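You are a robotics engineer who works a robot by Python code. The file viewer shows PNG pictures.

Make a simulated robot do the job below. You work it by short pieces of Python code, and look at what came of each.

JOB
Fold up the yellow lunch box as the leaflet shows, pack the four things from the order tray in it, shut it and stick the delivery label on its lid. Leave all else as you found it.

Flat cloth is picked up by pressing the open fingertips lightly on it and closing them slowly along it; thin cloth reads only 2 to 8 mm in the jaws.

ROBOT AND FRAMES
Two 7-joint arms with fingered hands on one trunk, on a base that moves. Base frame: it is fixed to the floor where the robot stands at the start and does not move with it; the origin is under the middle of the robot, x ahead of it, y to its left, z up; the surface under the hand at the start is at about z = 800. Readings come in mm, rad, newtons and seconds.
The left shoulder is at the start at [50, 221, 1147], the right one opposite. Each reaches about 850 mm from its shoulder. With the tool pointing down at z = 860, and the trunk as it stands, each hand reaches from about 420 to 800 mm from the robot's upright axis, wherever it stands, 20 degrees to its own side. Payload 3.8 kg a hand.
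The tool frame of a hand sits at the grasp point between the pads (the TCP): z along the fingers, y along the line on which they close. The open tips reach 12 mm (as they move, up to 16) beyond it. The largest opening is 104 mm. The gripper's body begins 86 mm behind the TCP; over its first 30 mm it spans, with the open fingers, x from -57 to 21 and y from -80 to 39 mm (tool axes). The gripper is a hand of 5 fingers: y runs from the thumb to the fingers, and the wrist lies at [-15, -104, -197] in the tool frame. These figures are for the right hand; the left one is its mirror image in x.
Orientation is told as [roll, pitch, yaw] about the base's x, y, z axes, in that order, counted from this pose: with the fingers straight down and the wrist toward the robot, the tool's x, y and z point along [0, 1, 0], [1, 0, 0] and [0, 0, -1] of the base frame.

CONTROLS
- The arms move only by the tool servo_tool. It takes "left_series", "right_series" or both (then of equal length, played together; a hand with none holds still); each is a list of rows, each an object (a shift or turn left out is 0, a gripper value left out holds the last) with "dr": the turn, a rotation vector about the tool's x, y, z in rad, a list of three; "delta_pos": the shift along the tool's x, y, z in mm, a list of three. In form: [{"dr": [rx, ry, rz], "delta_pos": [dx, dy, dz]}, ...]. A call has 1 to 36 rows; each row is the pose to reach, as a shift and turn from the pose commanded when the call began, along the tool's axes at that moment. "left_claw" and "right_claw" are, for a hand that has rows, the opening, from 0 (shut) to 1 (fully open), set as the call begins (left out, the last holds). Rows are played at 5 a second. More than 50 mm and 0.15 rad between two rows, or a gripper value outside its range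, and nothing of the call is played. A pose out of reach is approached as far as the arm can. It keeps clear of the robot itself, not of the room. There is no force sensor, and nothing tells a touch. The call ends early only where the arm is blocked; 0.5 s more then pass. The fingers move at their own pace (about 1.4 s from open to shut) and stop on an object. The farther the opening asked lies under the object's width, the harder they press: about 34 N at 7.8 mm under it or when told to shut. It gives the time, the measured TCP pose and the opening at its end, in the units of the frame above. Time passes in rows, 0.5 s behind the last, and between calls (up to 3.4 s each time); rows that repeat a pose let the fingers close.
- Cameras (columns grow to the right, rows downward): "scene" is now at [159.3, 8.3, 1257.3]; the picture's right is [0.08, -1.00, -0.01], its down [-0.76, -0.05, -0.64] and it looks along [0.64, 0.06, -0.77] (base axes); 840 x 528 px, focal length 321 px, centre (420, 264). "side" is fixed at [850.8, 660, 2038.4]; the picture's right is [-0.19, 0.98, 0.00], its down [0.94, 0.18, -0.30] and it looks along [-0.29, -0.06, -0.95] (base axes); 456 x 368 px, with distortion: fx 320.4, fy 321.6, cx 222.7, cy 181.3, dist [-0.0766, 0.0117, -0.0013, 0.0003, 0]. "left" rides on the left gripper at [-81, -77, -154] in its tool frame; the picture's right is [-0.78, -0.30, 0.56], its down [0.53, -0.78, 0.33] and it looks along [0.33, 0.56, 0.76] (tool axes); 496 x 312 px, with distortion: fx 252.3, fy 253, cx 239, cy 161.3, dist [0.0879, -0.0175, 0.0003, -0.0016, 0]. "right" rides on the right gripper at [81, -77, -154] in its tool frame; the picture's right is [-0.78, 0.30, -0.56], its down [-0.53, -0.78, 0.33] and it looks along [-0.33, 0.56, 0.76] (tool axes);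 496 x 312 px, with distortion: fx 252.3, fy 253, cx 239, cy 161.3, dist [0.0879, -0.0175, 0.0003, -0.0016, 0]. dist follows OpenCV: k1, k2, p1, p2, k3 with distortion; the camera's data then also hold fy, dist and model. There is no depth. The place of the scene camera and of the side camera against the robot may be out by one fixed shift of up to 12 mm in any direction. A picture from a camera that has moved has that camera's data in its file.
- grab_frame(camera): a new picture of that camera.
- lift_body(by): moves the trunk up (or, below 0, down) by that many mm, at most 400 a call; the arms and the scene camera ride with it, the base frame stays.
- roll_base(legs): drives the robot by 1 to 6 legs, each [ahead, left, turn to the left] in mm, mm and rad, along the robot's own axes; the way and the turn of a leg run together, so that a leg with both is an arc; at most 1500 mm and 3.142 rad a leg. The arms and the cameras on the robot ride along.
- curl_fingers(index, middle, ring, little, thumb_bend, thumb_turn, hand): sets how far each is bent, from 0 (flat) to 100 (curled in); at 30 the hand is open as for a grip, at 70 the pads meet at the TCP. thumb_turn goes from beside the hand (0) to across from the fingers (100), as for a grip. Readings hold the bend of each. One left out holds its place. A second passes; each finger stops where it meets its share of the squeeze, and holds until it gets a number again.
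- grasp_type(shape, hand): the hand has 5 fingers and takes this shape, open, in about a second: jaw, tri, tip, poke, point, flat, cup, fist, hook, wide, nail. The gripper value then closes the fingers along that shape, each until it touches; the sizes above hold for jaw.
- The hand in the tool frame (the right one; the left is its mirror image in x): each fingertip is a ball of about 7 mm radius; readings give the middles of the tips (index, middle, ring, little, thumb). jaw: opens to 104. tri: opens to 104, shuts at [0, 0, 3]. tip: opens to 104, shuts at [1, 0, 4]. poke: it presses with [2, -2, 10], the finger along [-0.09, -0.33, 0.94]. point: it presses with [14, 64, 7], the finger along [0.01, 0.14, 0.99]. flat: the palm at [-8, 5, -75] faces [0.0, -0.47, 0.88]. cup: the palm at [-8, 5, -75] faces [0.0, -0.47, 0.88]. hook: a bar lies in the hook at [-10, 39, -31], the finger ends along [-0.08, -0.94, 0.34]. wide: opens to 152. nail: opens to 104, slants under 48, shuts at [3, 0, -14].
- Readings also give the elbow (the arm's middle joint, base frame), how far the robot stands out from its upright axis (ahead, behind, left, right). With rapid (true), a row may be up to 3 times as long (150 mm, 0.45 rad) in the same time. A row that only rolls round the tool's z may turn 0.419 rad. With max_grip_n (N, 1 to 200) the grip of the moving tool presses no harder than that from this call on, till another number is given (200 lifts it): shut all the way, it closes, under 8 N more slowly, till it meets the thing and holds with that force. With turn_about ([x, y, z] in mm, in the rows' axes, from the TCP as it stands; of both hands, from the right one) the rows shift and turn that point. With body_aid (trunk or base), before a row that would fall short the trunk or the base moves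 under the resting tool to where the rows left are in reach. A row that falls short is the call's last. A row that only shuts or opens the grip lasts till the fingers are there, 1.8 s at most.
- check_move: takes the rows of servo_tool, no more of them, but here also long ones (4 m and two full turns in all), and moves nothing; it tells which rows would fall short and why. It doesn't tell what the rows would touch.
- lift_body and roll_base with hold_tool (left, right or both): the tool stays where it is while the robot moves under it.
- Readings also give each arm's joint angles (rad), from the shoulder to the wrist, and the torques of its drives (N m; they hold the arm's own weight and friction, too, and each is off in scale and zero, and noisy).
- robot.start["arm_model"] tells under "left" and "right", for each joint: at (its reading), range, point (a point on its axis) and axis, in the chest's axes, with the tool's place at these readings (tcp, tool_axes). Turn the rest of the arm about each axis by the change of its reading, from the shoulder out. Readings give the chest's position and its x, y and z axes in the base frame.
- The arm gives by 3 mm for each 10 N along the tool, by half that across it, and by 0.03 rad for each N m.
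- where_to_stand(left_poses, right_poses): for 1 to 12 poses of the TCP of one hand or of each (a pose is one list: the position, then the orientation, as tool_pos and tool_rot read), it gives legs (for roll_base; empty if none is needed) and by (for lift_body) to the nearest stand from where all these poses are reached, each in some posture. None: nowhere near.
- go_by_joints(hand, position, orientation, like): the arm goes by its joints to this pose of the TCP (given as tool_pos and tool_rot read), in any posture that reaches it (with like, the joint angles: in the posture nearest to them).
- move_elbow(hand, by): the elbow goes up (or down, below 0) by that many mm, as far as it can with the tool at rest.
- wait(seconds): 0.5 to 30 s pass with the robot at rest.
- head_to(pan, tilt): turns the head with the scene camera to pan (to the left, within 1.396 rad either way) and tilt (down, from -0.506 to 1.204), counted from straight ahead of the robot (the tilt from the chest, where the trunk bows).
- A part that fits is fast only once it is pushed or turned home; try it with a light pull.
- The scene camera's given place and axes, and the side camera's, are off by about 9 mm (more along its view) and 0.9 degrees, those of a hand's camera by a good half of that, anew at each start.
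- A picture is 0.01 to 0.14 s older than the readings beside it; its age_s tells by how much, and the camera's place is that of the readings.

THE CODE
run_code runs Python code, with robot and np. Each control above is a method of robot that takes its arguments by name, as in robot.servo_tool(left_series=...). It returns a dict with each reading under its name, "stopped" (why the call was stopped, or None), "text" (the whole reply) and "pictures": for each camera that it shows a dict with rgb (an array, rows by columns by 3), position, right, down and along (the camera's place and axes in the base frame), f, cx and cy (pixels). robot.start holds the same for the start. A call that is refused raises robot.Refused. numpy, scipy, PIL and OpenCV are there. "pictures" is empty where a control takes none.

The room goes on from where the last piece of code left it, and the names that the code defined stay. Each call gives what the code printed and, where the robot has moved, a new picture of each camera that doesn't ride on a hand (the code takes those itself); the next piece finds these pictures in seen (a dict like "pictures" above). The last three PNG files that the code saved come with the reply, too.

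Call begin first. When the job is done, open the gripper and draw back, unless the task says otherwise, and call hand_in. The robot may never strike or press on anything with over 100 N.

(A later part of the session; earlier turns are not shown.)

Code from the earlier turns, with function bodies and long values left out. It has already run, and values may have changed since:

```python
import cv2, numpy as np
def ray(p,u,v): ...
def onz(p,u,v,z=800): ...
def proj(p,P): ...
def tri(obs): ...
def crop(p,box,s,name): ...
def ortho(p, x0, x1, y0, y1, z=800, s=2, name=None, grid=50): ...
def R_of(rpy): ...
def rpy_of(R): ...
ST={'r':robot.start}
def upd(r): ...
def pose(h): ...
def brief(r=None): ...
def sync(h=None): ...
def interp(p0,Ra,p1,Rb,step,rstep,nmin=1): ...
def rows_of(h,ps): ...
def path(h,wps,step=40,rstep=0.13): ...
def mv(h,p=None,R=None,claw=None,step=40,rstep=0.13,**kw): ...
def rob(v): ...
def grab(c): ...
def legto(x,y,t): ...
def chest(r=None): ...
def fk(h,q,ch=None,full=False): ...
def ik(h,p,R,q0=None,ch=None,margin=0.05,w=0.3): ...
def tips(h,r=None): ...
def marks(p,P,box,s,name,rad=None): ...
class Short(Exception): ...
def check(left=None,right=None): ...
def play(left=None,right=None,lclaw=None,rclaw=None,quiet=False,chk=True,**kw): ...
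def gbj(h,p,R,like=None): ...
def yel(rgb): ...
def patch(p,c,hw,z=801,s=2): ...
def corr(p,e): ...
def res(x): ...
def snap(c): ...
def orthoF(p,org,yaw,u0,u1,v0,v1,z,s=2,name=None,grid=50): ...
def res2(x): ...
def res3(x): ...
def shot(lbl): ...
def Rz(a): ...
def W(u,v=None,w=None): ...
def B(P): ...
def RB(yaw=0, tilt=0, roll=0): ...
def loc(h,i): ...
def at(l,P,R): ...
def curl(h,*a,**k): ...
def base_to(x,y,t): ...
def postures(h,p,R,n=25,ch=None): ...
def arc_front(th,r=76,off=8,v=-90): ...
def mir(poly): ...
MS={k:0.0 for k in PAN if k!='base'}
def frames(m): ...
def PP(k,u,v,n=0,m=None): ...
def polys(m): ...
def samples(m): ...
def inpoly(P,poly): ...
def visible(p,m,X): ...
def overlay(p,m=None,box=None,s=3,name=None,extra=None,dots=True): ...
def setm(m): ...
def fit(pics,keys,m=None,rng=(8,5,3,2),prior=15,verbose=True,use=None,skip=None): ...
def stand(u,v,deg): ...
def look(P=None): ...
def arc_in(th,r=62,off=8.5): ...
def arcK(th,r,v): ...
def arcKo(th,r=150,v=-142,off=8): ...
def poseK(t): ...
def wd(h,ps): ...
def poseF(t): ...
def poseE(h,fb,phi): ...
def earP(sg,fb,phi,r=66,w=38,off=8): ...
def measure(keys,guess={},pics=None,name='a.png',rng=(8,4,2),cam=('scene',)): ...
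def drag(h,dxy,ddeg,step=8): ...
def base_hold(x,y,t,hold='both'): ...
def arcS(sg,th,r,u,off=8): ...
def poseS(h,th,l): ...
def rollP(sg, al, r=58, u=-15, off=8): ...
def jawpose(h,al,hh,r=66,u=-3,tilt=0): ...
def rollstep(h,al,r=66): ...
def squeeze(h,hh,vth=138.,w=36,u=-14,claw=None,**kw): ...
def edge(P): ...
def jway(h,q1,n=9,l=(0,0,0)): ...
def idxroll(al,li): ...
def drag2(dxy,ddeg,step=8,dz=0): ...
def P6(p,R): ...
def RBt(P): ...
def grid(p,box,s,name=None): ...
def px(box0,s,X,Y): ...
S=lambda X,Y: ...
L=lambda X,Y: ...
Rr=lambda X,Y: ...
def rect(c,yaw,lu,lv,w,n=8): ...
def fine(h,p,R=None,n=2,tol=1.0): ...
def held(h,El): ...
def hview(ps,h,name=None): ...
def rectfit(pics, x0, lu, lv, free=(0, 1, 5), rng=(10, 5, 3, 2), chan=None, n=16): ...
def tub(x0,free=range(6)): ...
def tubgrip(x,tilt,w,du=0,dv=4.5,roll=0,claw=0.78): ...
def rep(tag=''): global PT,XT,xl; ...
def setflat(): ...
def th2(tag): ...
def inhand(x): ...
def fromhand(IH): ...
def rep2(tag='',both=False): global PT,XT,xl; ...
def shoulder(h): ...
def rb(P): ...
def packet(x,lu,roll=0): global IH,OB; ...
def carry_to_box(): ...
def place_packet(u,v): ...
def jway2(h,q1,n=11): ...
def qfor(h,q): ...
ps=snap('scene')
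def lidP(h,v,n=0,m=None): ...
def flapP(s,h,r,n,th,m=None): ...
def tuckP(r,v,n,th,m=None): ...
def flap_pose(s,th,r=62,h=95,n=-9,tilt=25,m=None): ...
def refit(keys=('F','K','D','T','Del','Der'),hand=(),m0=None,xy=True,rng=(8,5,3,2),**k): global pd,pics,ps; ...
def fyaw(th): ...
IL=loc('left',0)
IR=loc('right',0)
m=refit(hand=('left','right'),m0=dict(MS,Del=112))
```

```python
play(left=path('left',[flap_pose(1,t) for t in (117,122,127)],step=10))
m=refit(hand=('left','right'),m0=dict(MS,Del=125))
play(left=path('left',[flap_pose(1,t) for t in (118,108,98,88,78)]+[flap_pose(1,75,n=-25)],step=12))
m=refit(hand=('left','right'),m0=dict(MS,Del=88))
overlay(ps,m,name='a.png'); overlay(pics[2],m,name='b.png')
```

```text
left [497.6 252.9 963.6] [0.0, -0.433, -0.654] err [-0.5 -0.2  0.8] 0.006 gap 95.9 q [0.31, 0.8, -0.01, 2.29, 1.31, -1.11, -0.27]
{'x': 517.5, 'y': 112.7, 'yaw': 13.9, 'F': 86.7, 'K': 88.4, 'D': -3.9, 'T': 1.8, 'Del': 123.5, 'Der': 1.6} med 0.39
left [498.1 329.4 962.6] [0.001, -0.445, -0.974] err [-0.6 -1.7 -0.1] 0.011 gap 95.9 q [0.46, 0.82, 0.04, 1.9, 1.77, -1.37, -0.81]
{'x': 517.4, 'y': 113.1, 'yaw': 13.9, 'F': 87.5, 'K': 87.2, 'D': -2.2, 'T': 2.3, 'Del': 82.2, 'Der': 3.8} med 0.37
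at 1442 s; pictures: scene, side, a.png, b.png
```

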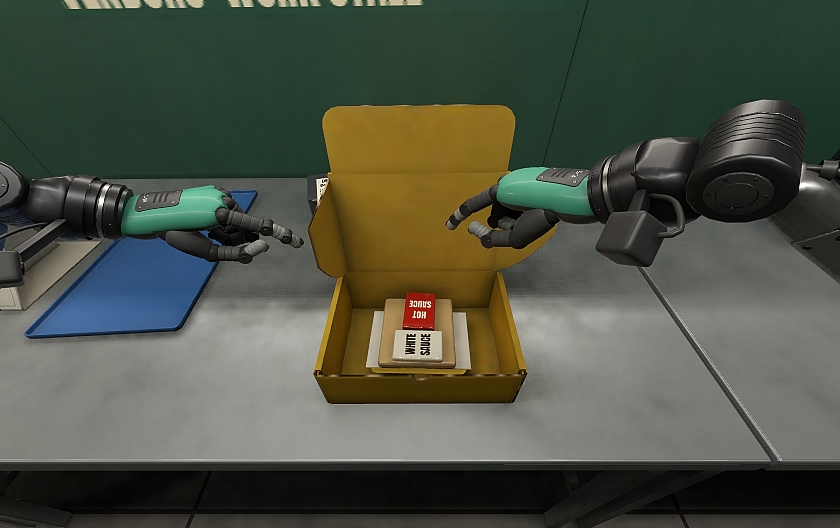

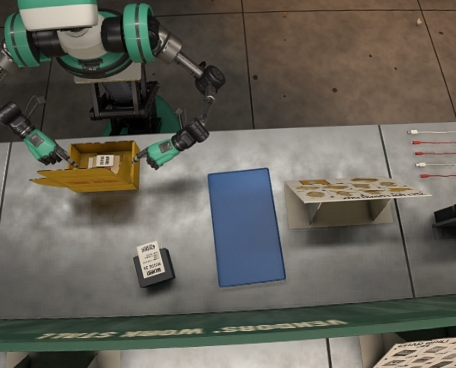

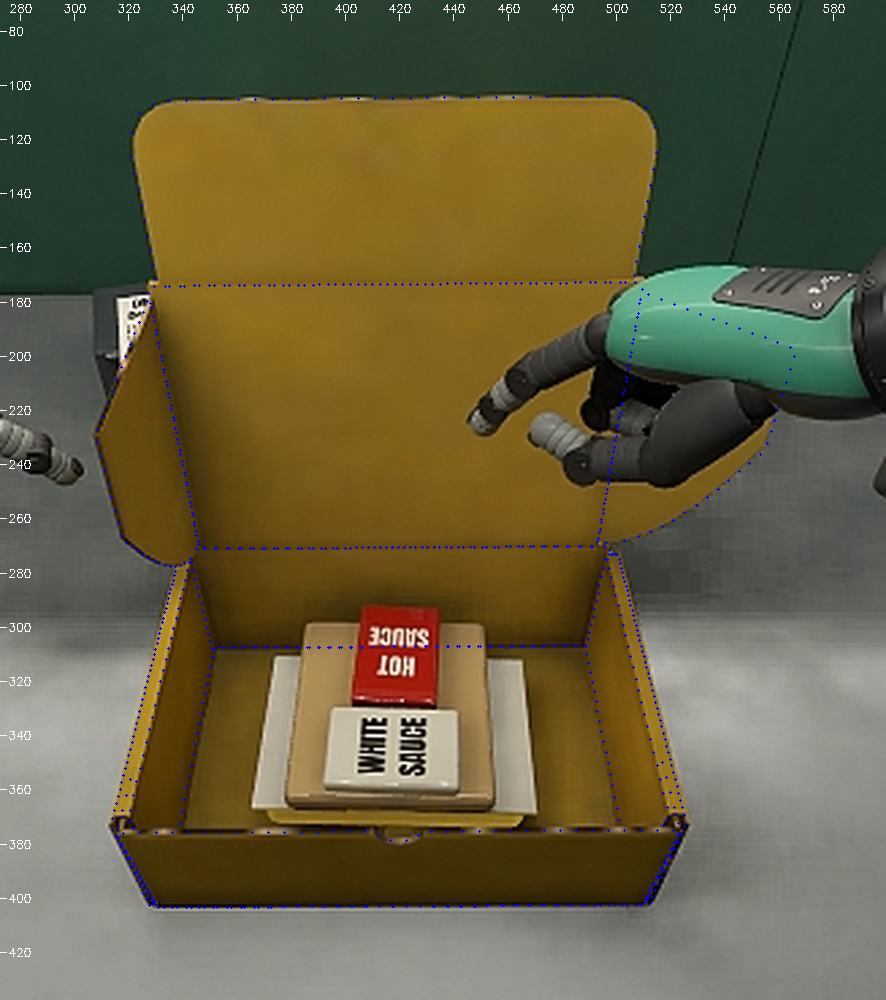

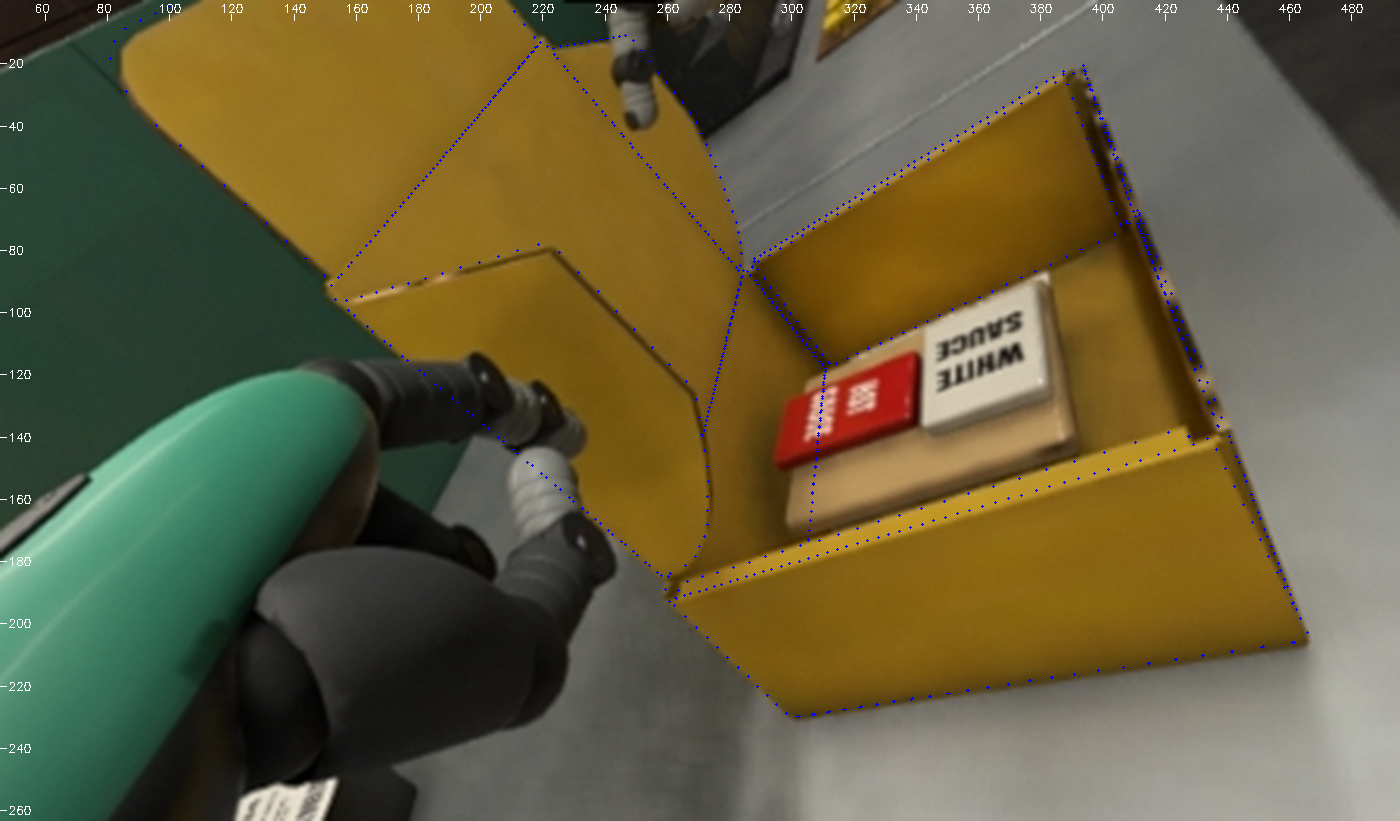

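```python
def fyaw(th): return float(np.interp(th,[0,50,130,145],[78,78,50,40]))
play(left=path('left',[flap_pose(1,t) for t in (82,92,102,112,120,127,133,137,140)],step=12))
m=refit(hand=('left','right'),m0=dict(MS,Del=135))
overlay(ps,m,name='b.png')
play(left=path('left',[flap_pose(1,t) for t in (132,124,116,108,98,88)]+[flap_pose(1,85,n=-25)],step=12))
m=refit(hand=('left','right'),m0=dict(MS,Del=90))
overlay(ps,m,name='a.png')
```

```text
left [501.8 236.3 962.8] [0.001, -0.445, -0.518] err [-1.3 -2.1  0.6] 0.009 gap 95.9 q [0.3, 0.79, -0.07, 2.38, 1.07, -1.08, -0.04]
{'x': 519.4, 'y': 112.0, 'yaw': 13.2, 'F': 86.6, 'K': 87.4, 'D': -5.2, 'T': 2.5, 'Del': 130.9, 'Der': 2.0} med 0.4
left [490.2 316.7 963.9] [0.005, -0.44, -0.912] err [-1.6 -2.   0.7] 0.007 gap 0.0 q [0.37, 0.85, 0.08, 2.0, 1.74, -1.29, -0.73]
{'x': 519.0, 'y': 111.9, 'yaw': 13.3, 'F': 86.7, 'K': 87.4, 'D': -3.5, 'T': 2.1, 'Del': 90.9, 'Der': 3.2} med 0.36
at 1447 s; pictures: scene, side, b.png, a.png
```

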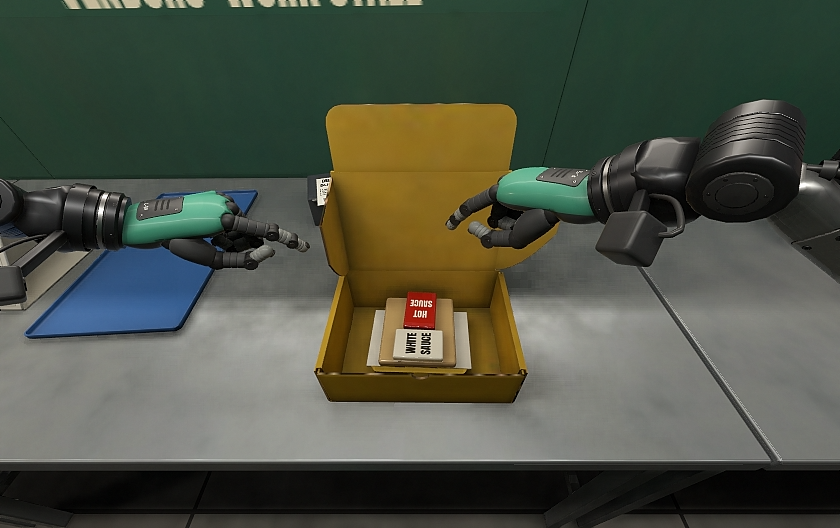

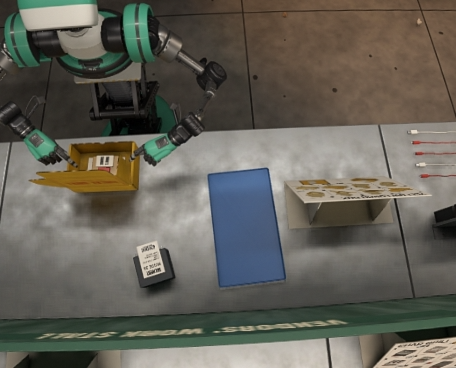

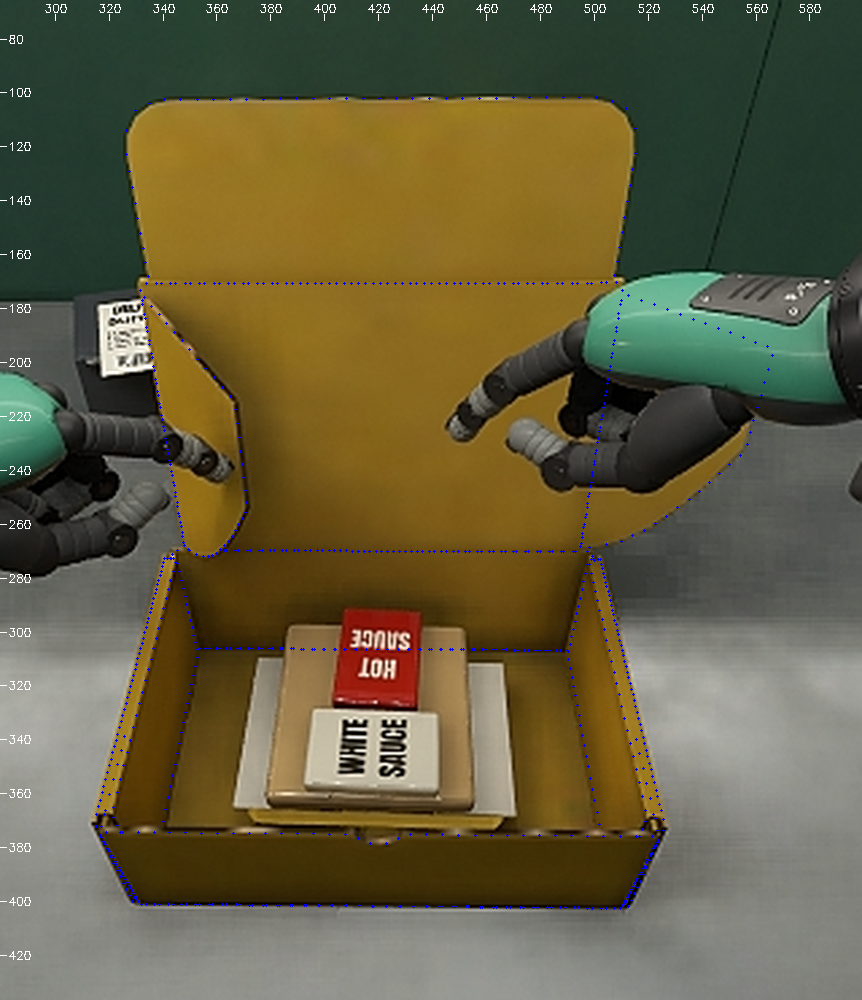

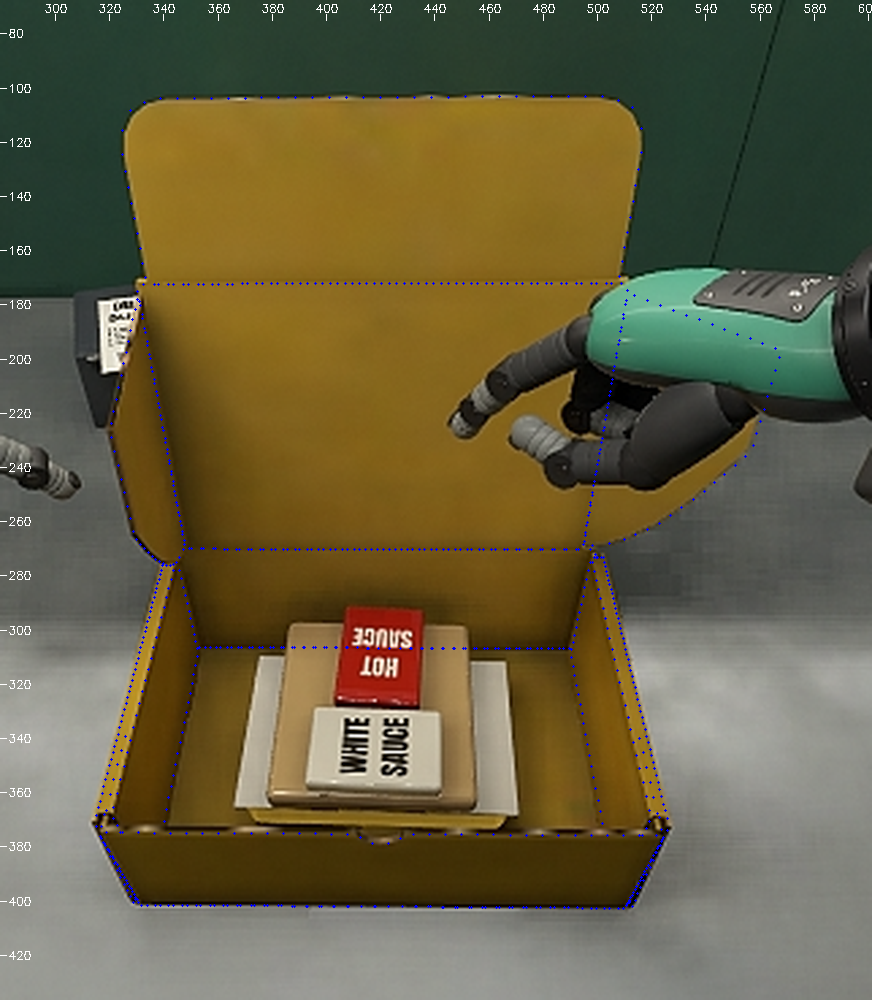

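```python
setm(m)
pr=path('right',[at(IR,W(20,-190,215),RB(65,10)),at(IR,W(25,-262,200),RB(72,20)),flap_pose(-1,0,r=142,n=-25)])
pl=path('left',[at(IL,W(35,165,275),RB(-52,12)),at(IL,W(50,30,275),RB(-45,12)),at(IL,lidP(115,-60,45),RB(-42,25)),at(IL,lidP(115,-100,28),RB(-40,38))])
print(wd('right',pr),wd('left',pl))
play(right=pr)
play(left=pl)
print(B(tips('left')[0]),B(tips('right')[0]),B(ST['r']['left_elbow']),B(ST['r']['right_elbow']))
m=refit(hand=('left','right'))
```

```text
[321, 333, 349, 368, 388, 417, 453, 488, 525, 562] [373, 365, 365, 352, 343, 338, 337, 324, 315, 310, 309, 314, 325]
right [ 707.8 -169.9  955.6] [0.0, -0.439, 1.594] err [-6.6 -1.2  0.1] 0.003 gap 0.0 q [1.04, 0.87, -0.42, 1.11, 1.99, -1.6, -1.28]
left [572.   64.8 970.1] [0.001, -0.664, -0.475] err [-3.  -1.1  0.9] 0.008 gap 0.0 q [0.73, 0.54, -0.81, 2.25, 0.31, -0.91, 0.53]
[  70.2 -101.   207.2] [ 120.3 -259.   182.5] [-236.7  348.9  116.8] [-217.1 -443.4  221.7]
{'x': 519.3, 'y': 112.1, 'yaw': 13.4, 'F': 86.2, 'K': 88.4, 'D': -4.4, 'T': 0.4, 'Del': 90.6, 'Der': 2.1} med 0.35
at 1453 s; pictures: scene, side
```

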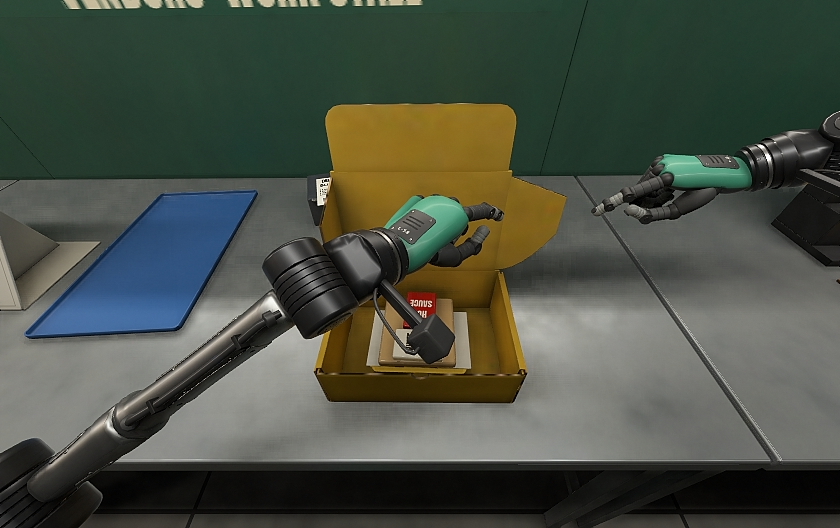

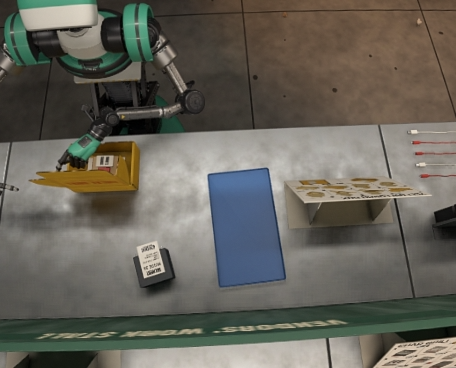

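```python
setm(m)
play(right=path('right',[flap_pose(-1,0,n=-22)],step=25),left=path('left',[at(IL,lidP(115,-102,9),RB(-40,38))],step=10),quiet=True)
play(right=path('right',[flap_pose(-1,t) for t in list(range(0,41,8))+list(range(48,91,7))],step=10))
m=refit(hand=('left','right'),m0=dict(MS,Der=88))
overlay(ps,m,name='a.png')
```

```text
right [583.7 -62.3 965.9] [-0.004, -0.436, 1.349] err [-1.1 -1.2  1.2] 0.005 gap 0.0 q [0.46, 1.22, -0.22, 2.06, 1.94, -0.9, -0.71]
{'x': 517.1, 'y': 111.5, 'yaw': 13.4, 'F': 89.4, 'K': 85.8, 'D': -0.6, 'T': 1.6, 'Del': 90.4, 'Der': 91.1} med 0.4
at 1458 s; pictures: scene, side, a.png
```

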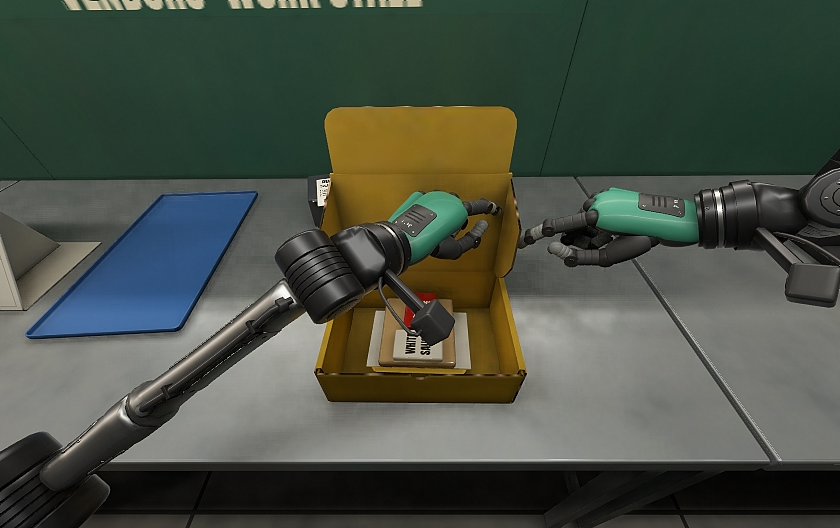

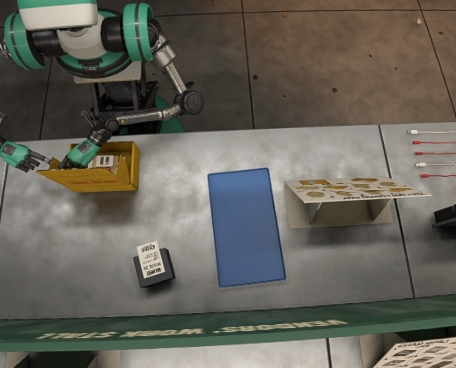

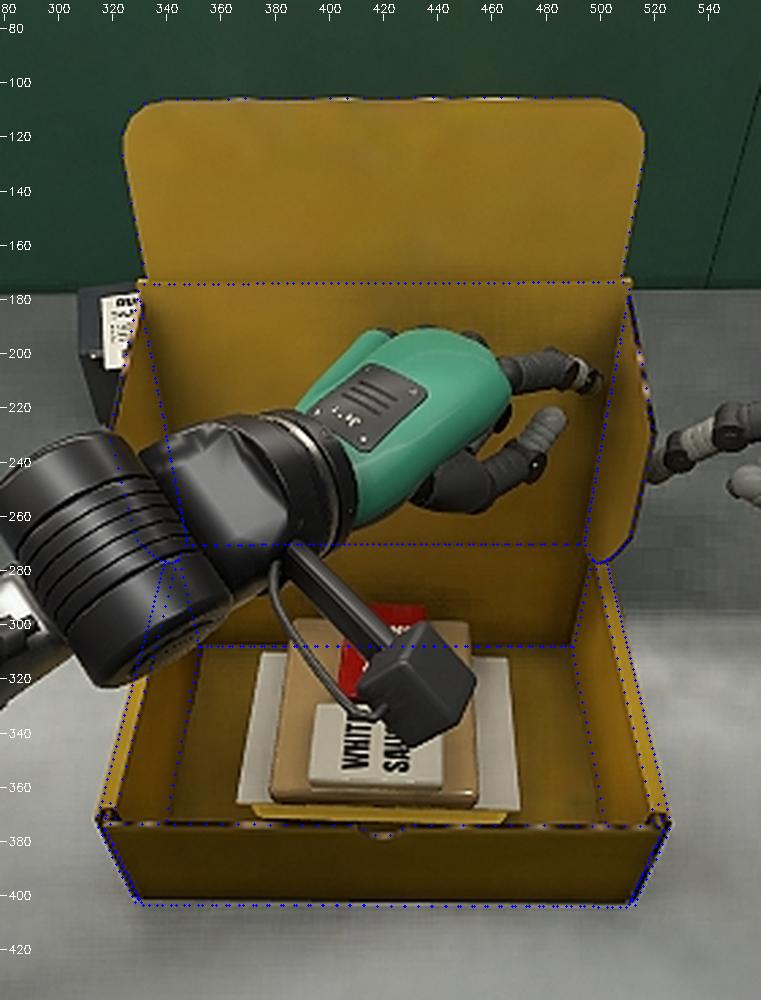

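```python
play(left=path('left',[at(IL,lidP(115,-70,35),RB(-42,25)),at(IL,W(50,-5,240),RB(-42,12))]),quiet=True)
play(right=path('right',[flap_pose(-1,t) for t in (96,102,107,112,117,122,127,131,135)],step=10))
m=refit(hand=('left','right'),m0=dict(MS,Der=130))
overlay(ps,m,name='b.png')
play(right=path('right',[flap_pose(-1,t) for t in (128,120,112,104,96,88)]+[flap_pose(-1,82,n=-25)],step=12))
m=refit(hand=('left','right'),m0=dict(m,Der=90))
overlay(ps,m,name='a.png')
```

```text
right [567.4 -12.4 965.1] [0.004, -0.435, 1.048] err [-0.7 -1.5  1.7] 0.004 gap 0.3 q [0.53, 1.25, -0.38, 2.33, 1.29, -0.69, 0.07]
{'x': 521.4, 'y': 120.3, 'yaw': 15.1, 'F': 85.2, 'K': 87.7, 'D': -4.7, 'T': 1.1, 'Del': 91.0, 'Der': 124.1} med 0.36
right [595.4 -84.1 964.1] [-0.003, -0.445, 1.395] err [-1.8 -0.3 -0.2] 0.010 gap 0.3 q [0.46, 1.23, -0.22, 1.97, 2.07, -0.96, -0.87]
{'x': 521.0, 'y': 120.2, 'yaw': 15.2, 'F': 83.5, 'K': 86.8, 'D': -2.3, 'T': 3.8, 'Del': 90.7, 'Der': 84.8} med 0.38
at 1464 s; pictures: scene, side, b.png, a.png
```

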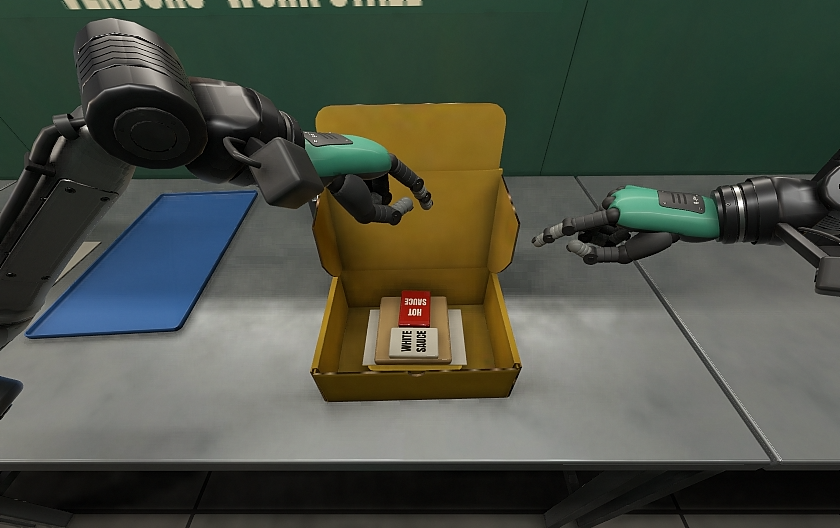

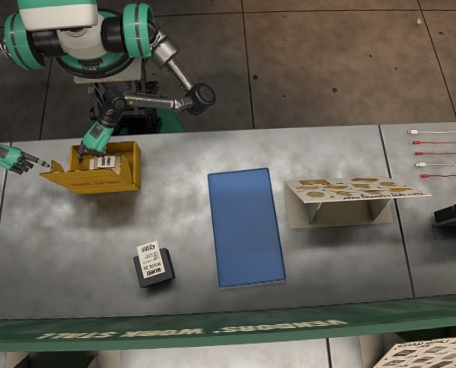

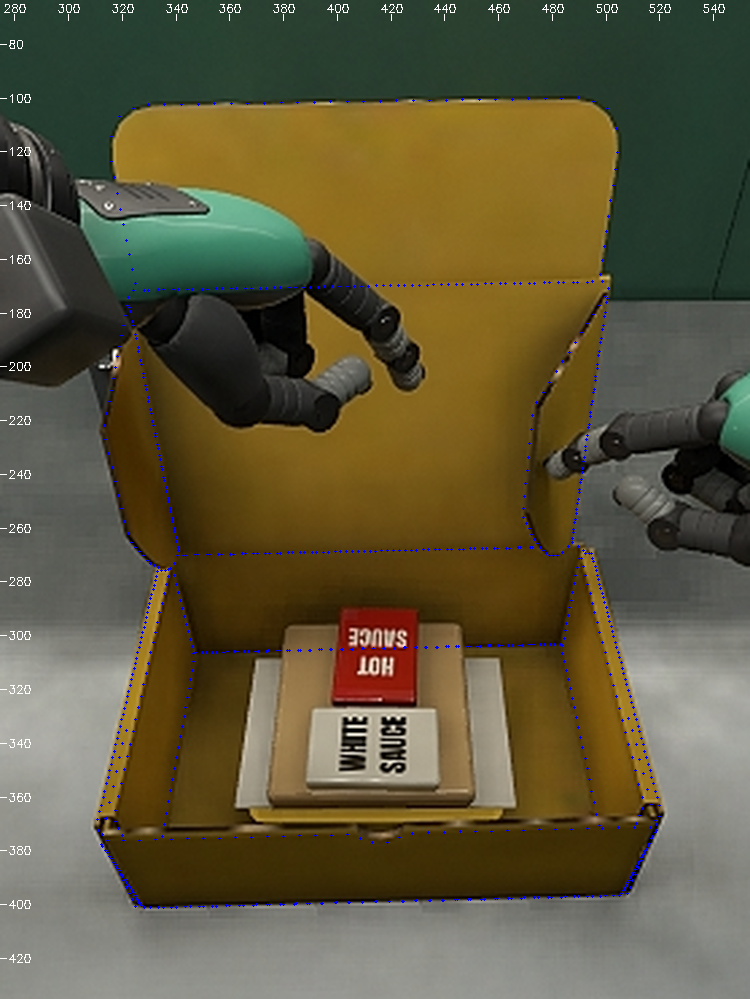

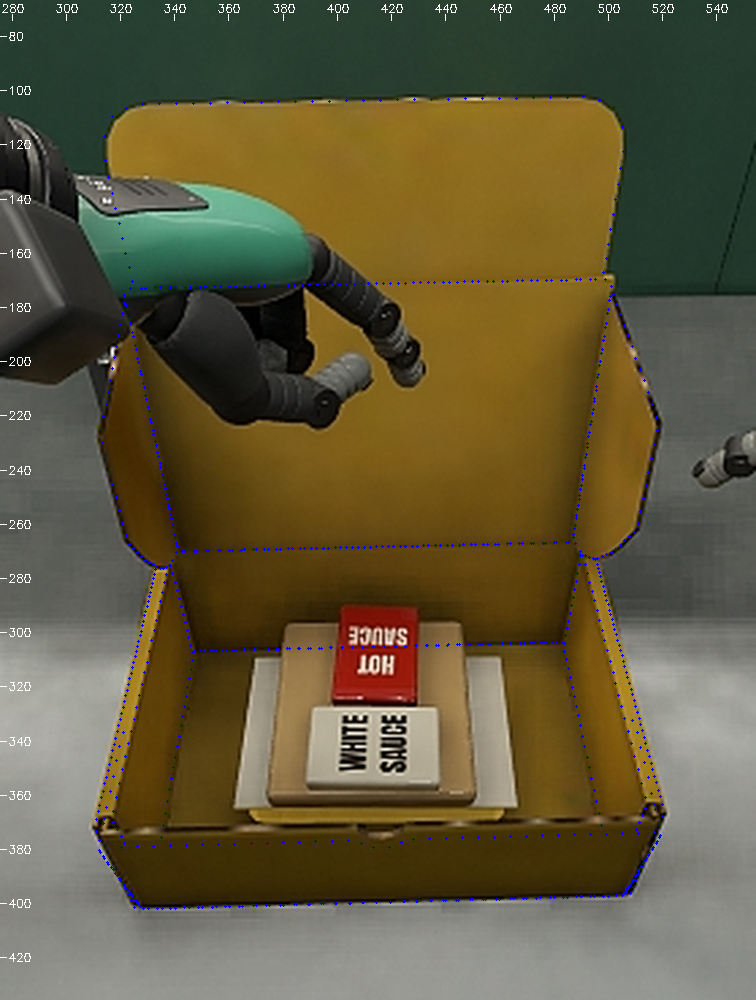

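```python
m=refit(m0=dict(m,F=88),hand=('right',)); setm(m)
pl=path('left',[at(IL,W(50,30,280),RB(-45,12)),at(IL,W(35,175,280),RB(-55,12)),at(IL,W(45,165,150),RB(-60,20)),at(IL,W(50,150,72),RB(-60,25))])+[]
print(wd('left',pl)); play(left=pl,quiet=True)
play(left=path('left',[at(IL,W(50,138.5,70),RB(-60,25))],step=5))
print(B(tips('left')[0]))
play(right=path('right',[flap_pose(-1,t,r=69) for t in (82,92,102,112,120,126,130,134,137)],step=12))
m=refit(hand=('left','right'),m0=dict(MS,Der=131))
overlay(ps,m,name='a.png')
```

```text
{'x': 520.0, 'y': 119.5, 'yaw': 15.2, 'F': 89.2, 'K': 85.8, 'D': -1.0, 'T': 2.8, 'Del': 90.1, 'Der': 84.6} med 0.41
[326, 332, 335, 343, 355, 372, 367, 366, 370, 379, 383, 391, 401]
left [499.9 315.1 843.2] [-0.002, -0.433, -0.789] err [-1.2 -1.1 -0.9] 0.008 gap 0.0 q [0.15, 0.74, 0.03, 1.94, 1.56, -1.09, -0.89]
[ 47.2 137.6  68.1]
right [567.6   2.6 963.6] [0.003, -0.438, 1.052] err [-1.3 -2.2  0.7] 0.004 gap 0.3 q [0.63, 1.2, -0.48, 2.32, 1.23, -0.72, 0.12]
{'x': 519.7, 'y': 119.5, 'yaw': 15.1, 'F': 88.3, 'K': 85.8, 'D': -2.1, 'T': 2.7, 'Del': 89.8, 'Der': 135.9} med 0.4
at 1471 s; pictures: scene, side, a.png
```

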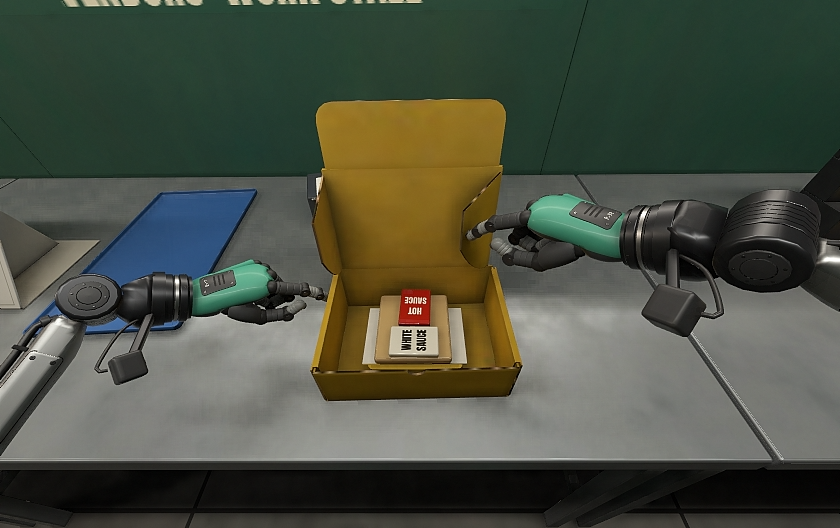

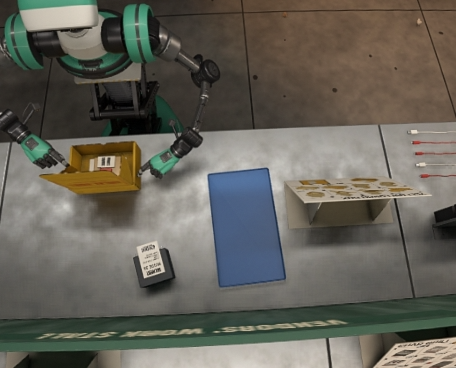

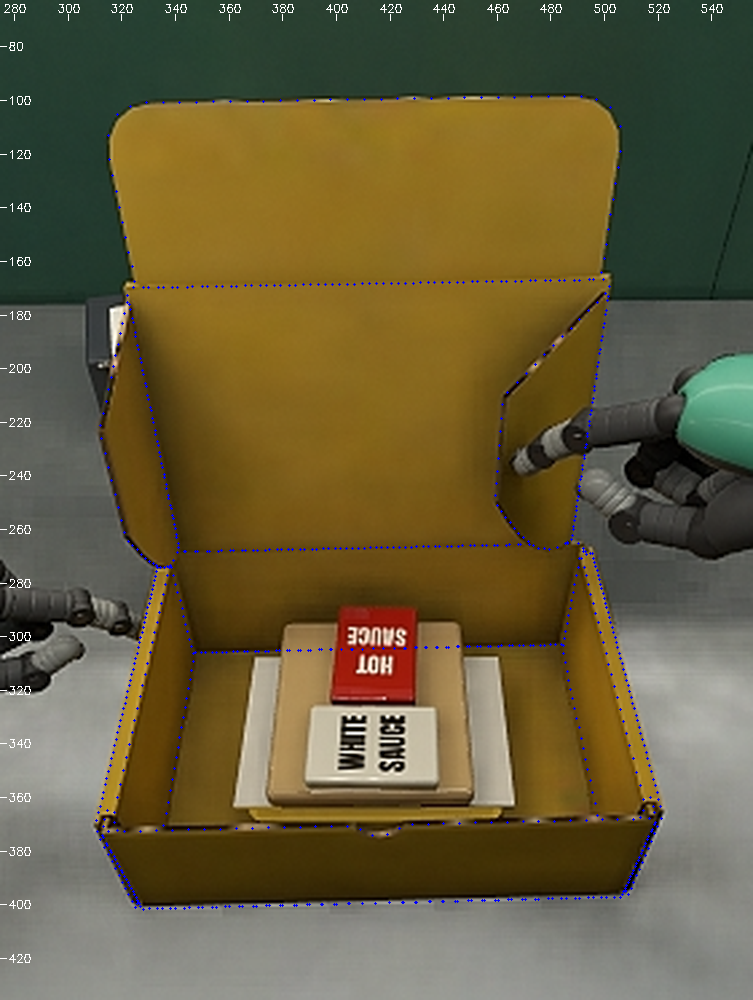

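```python
play(right=path('right',[flap_pose(-1,t,r=69) for t in (130,122,114,106,98,90)]+[flap_pose(-1,86,r=69,n=-35)],step=12),quiet=True)
play(left=path('left',[at(IL,W(45,175,90),RB(-60,25)),at(IL,W(35,185,190),RB(-60,20))]),quiet=True)
m=refit(hand=('left','right'),m0=dict(m,Der=94))
overlay(ps,m,name='a.png'); overlay(pics[3],m,name='b.png'); overlay(pics[2],m,name='c.png')
```

```text
{'x': 521.3, 'y': 119.8, 'yaw': 14.9, 'F': 88.6, 'K': 86.4, 'D': -2.2, 'T': 3.3, 'Del': 90.3, 'Der': 92.7} med 0.4
at 1475 s; pictures: scene, side, a.png, b.png, c.png
```

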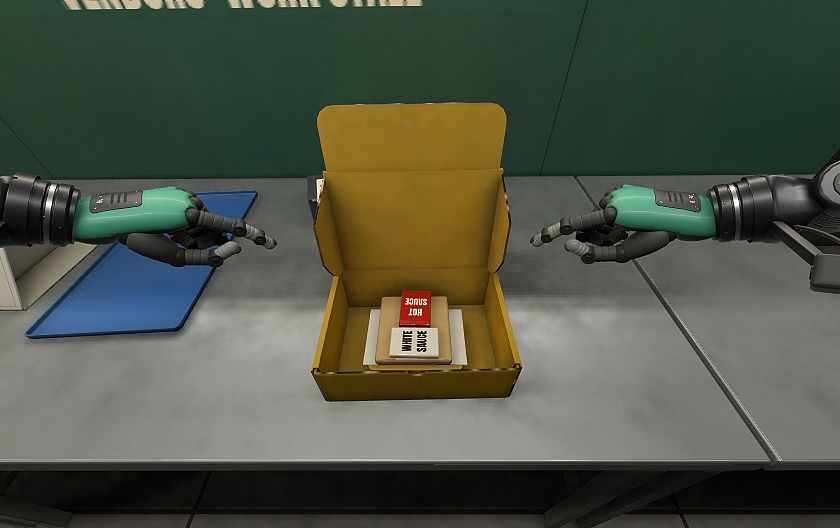

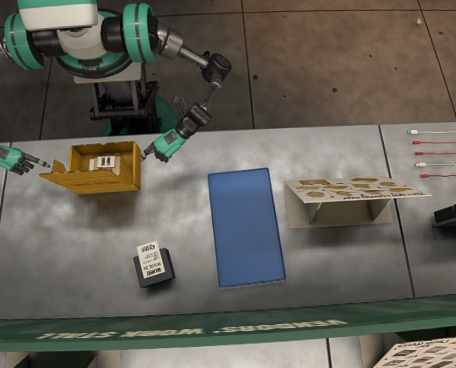

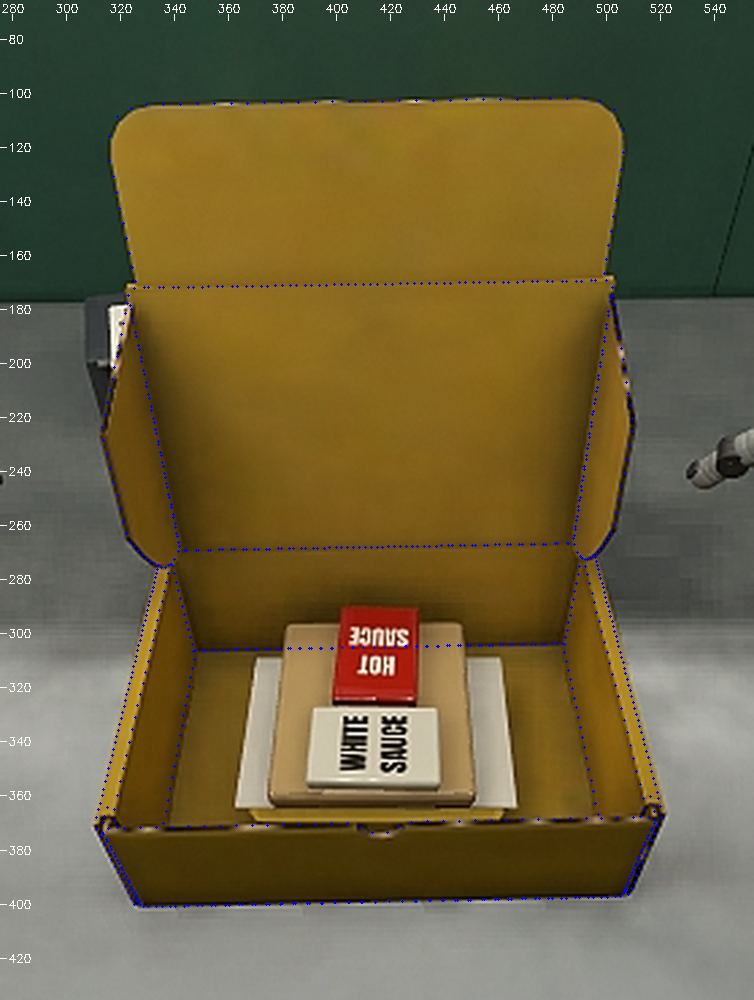

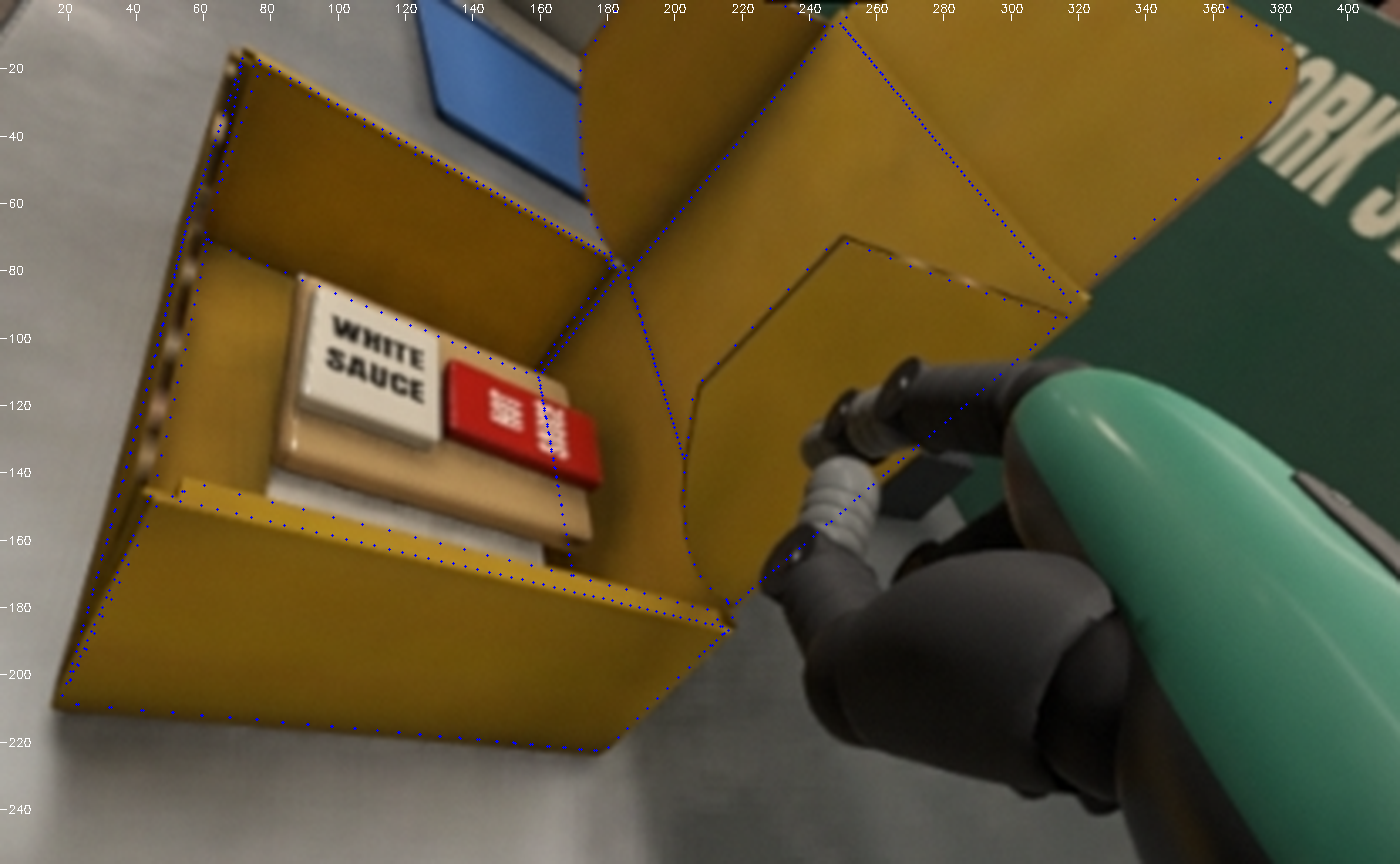

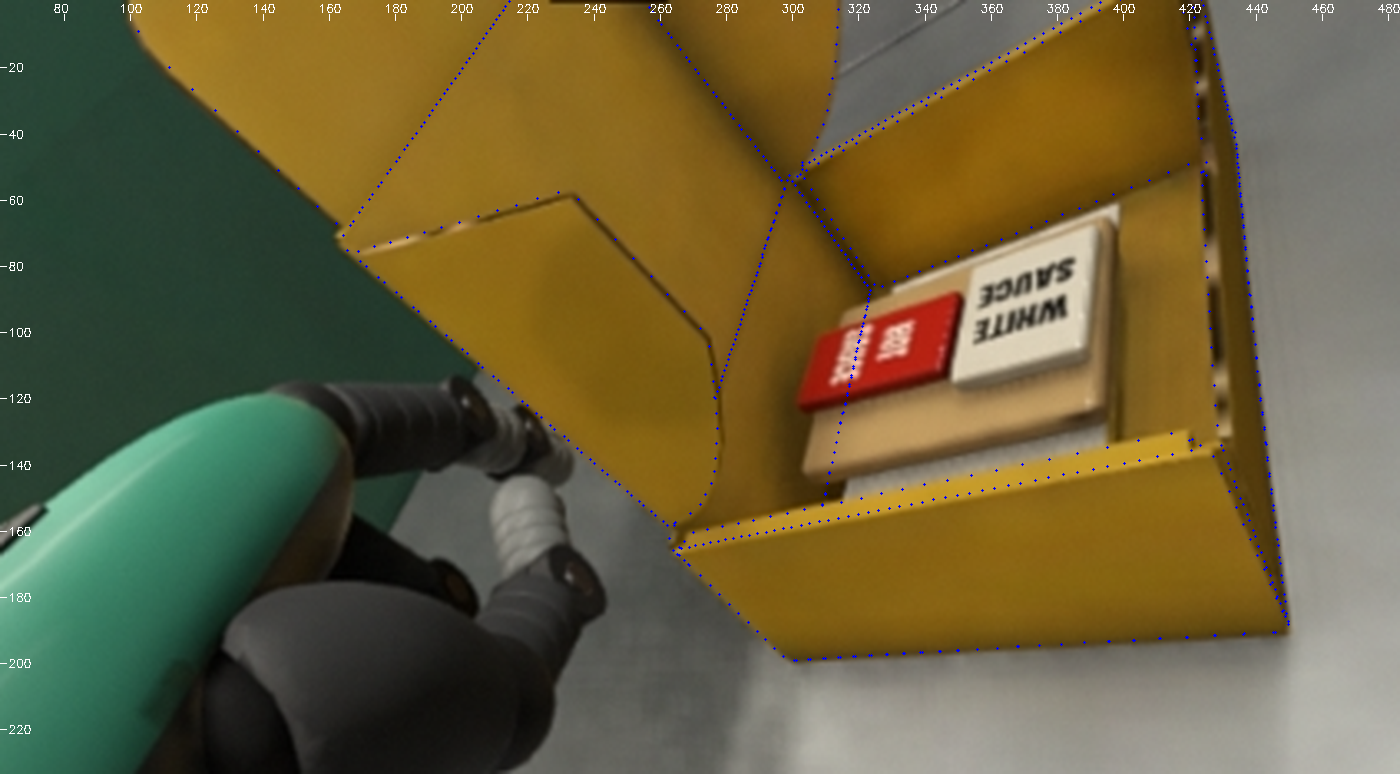

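```python
m=refit(m0=m); setm(m)
IL=loc('left',0); IR=loc('right',0)
def tuck_pose(th,r=66,v=-58,n=-9,yaw=82,tilt=25,m=None): return at(IR,tuckP(r,v,n,th,m),RB(yaw,tilt))
T0=MS['T']
pr=path('right',[at(IR,W(40,-200,260),RB(72,25)),at(IR,W(130,-185,322),RB(82,25)),tuck_pose(T0,n=-26)])
pl=path('left',[at(IL,W(35,175,278),RB(-55,12)),at(IL,W(50,30,278),RB(-45,12)),at(IL,lidP(148,-20,40),RB(-40,30)),at(IL,lidP(148,-45,28),RB(-35,55))])
print(wd('right',pr),wd('left',pl))
print(check(right=pr+[tuck_pose(t) for t in range(0,111,10)]),check(left=pl))
q=np.array(ST['r']['right_joint angles'])
for a,A in pr[::2]+[tuck_pose(t) for t in range(0,111,30)]: q,e=ik('right',a,A,q); print(q.round(2),round(e,1))
```

```text
{'x': 521.6, 'y': 119.6, 'yaw': 15.0, 'F': 87.5, 'K': 87.7, 'D': -3.5, 'T': 2.5, 'Del': 90.7, 'Der': 92.9} med 0.34
[414, 431, 450, 490, 531, 573, 563, 556, 550, 545] [372, 372, 376, 359, 347, 339, 336, 317, 302, 293, 289, 290, 296, 308]
(True, 'every row is in reach') (True, 'every row is in reach')
[ 0.6  1.2 -0.3  1.9  2.1 -1.1 -0.9] 0.0
[ 0.8  1.1 -0.3  1.7  2.1 -1.3 -0.9] 0.0
[ 1.3  0.8 -0.5  1.3  2.  -1.6 -1. ] 0.0
[ 1.4  0.7 -0.6  1.1  1.9 -1.6 -1. ] 0.0
[ 1.4  0.6 -0.6  1.2  1.9 -1.5 -0.9] 0.0
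[ 1.4  0.6 -0.6  1.3  1.9 -1.5 -0.8] 0.0
[ 1.3  0.7 -0.6  1.5  1.9 -1.4 -0.8] 0.0
[ 1.2  0.8 -0.6  1.6  1.9 -1.4 -0.7] 0.0
[ 1.1  0.8 -0.6  1.7  1.9 -1.3 -0.7] 0.0
at 1475 s; pictures: scene, side
```

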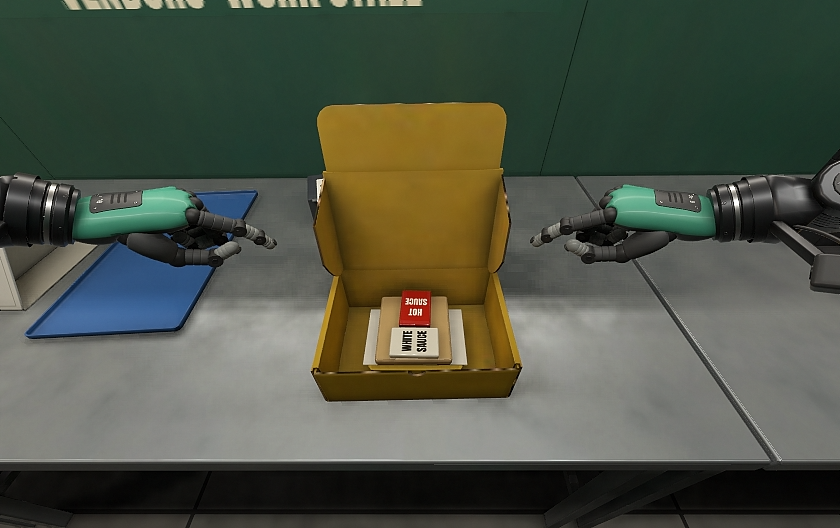

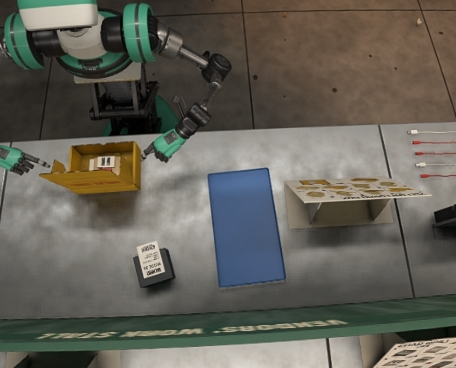

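```python
def tuck_pose(th,r=66,v=-82,n=-9,yaw=82,tilt=22,m=None): return at(IR,tuckP(r,v,n,th,m),RB(yaw,tilt))
pr=path('right',[at(IR,W(40,-200,260),RB(72,25)),at(IR,W(126,-165,322),RB(80,22)),tuck_pose(T0,n=-24)],step=30)
pl=path('left',[at(IL,W(35,175,278),RB(-55,12)),at(IL,W(50,30,278),RB(-45,12)),at(IL,lidP(148,-30,40),RB(-40,30)),at(IL,lidP(148,-62,24),RB(-35,55))])
play(left=pl,right=pr)
print(B(tips('left')[0]),B(tips('right')[0]),B(ST['r']['left_elbow']),B(ST['r']['right_elbow']))
m=refit(hand=('left','right'))
overlay(pics[3],m,name='b.png')
```

```text
left [582.9 103.5 990.6] [0.01, -0.958, -0.363] err [-2.6 -2.2  1.9] 0.009 gap 0.3 q [0.45, 0.54, -0.67, 2.28, -0.07, -0.59, 0.64]
right [ 691.2   17.1 1094.5] [-0.003, -0.381, 1.688] err [-1.2 -1.4  0.1] 0.008 gap 95.9 q [1.45, 0.58, -0.65, 1.19, 1.87, -1.54, -0.87]
[ 76.2 -63.9 241.4] [131.6 -82.9 317. ] [-291.4  351.4   81.5] [-154.  -376.1  275.9]
{'x': 521.5, 'y': 119.3, 'yaw': 15.5, 'F': 87.1, 'K': 87.4, 'D': -3.2, 'T': 1.1, 'Del': 90.5, 'Der': 93.0} med 0.4
at 1478 s; pictures: scene, side, b.png
```

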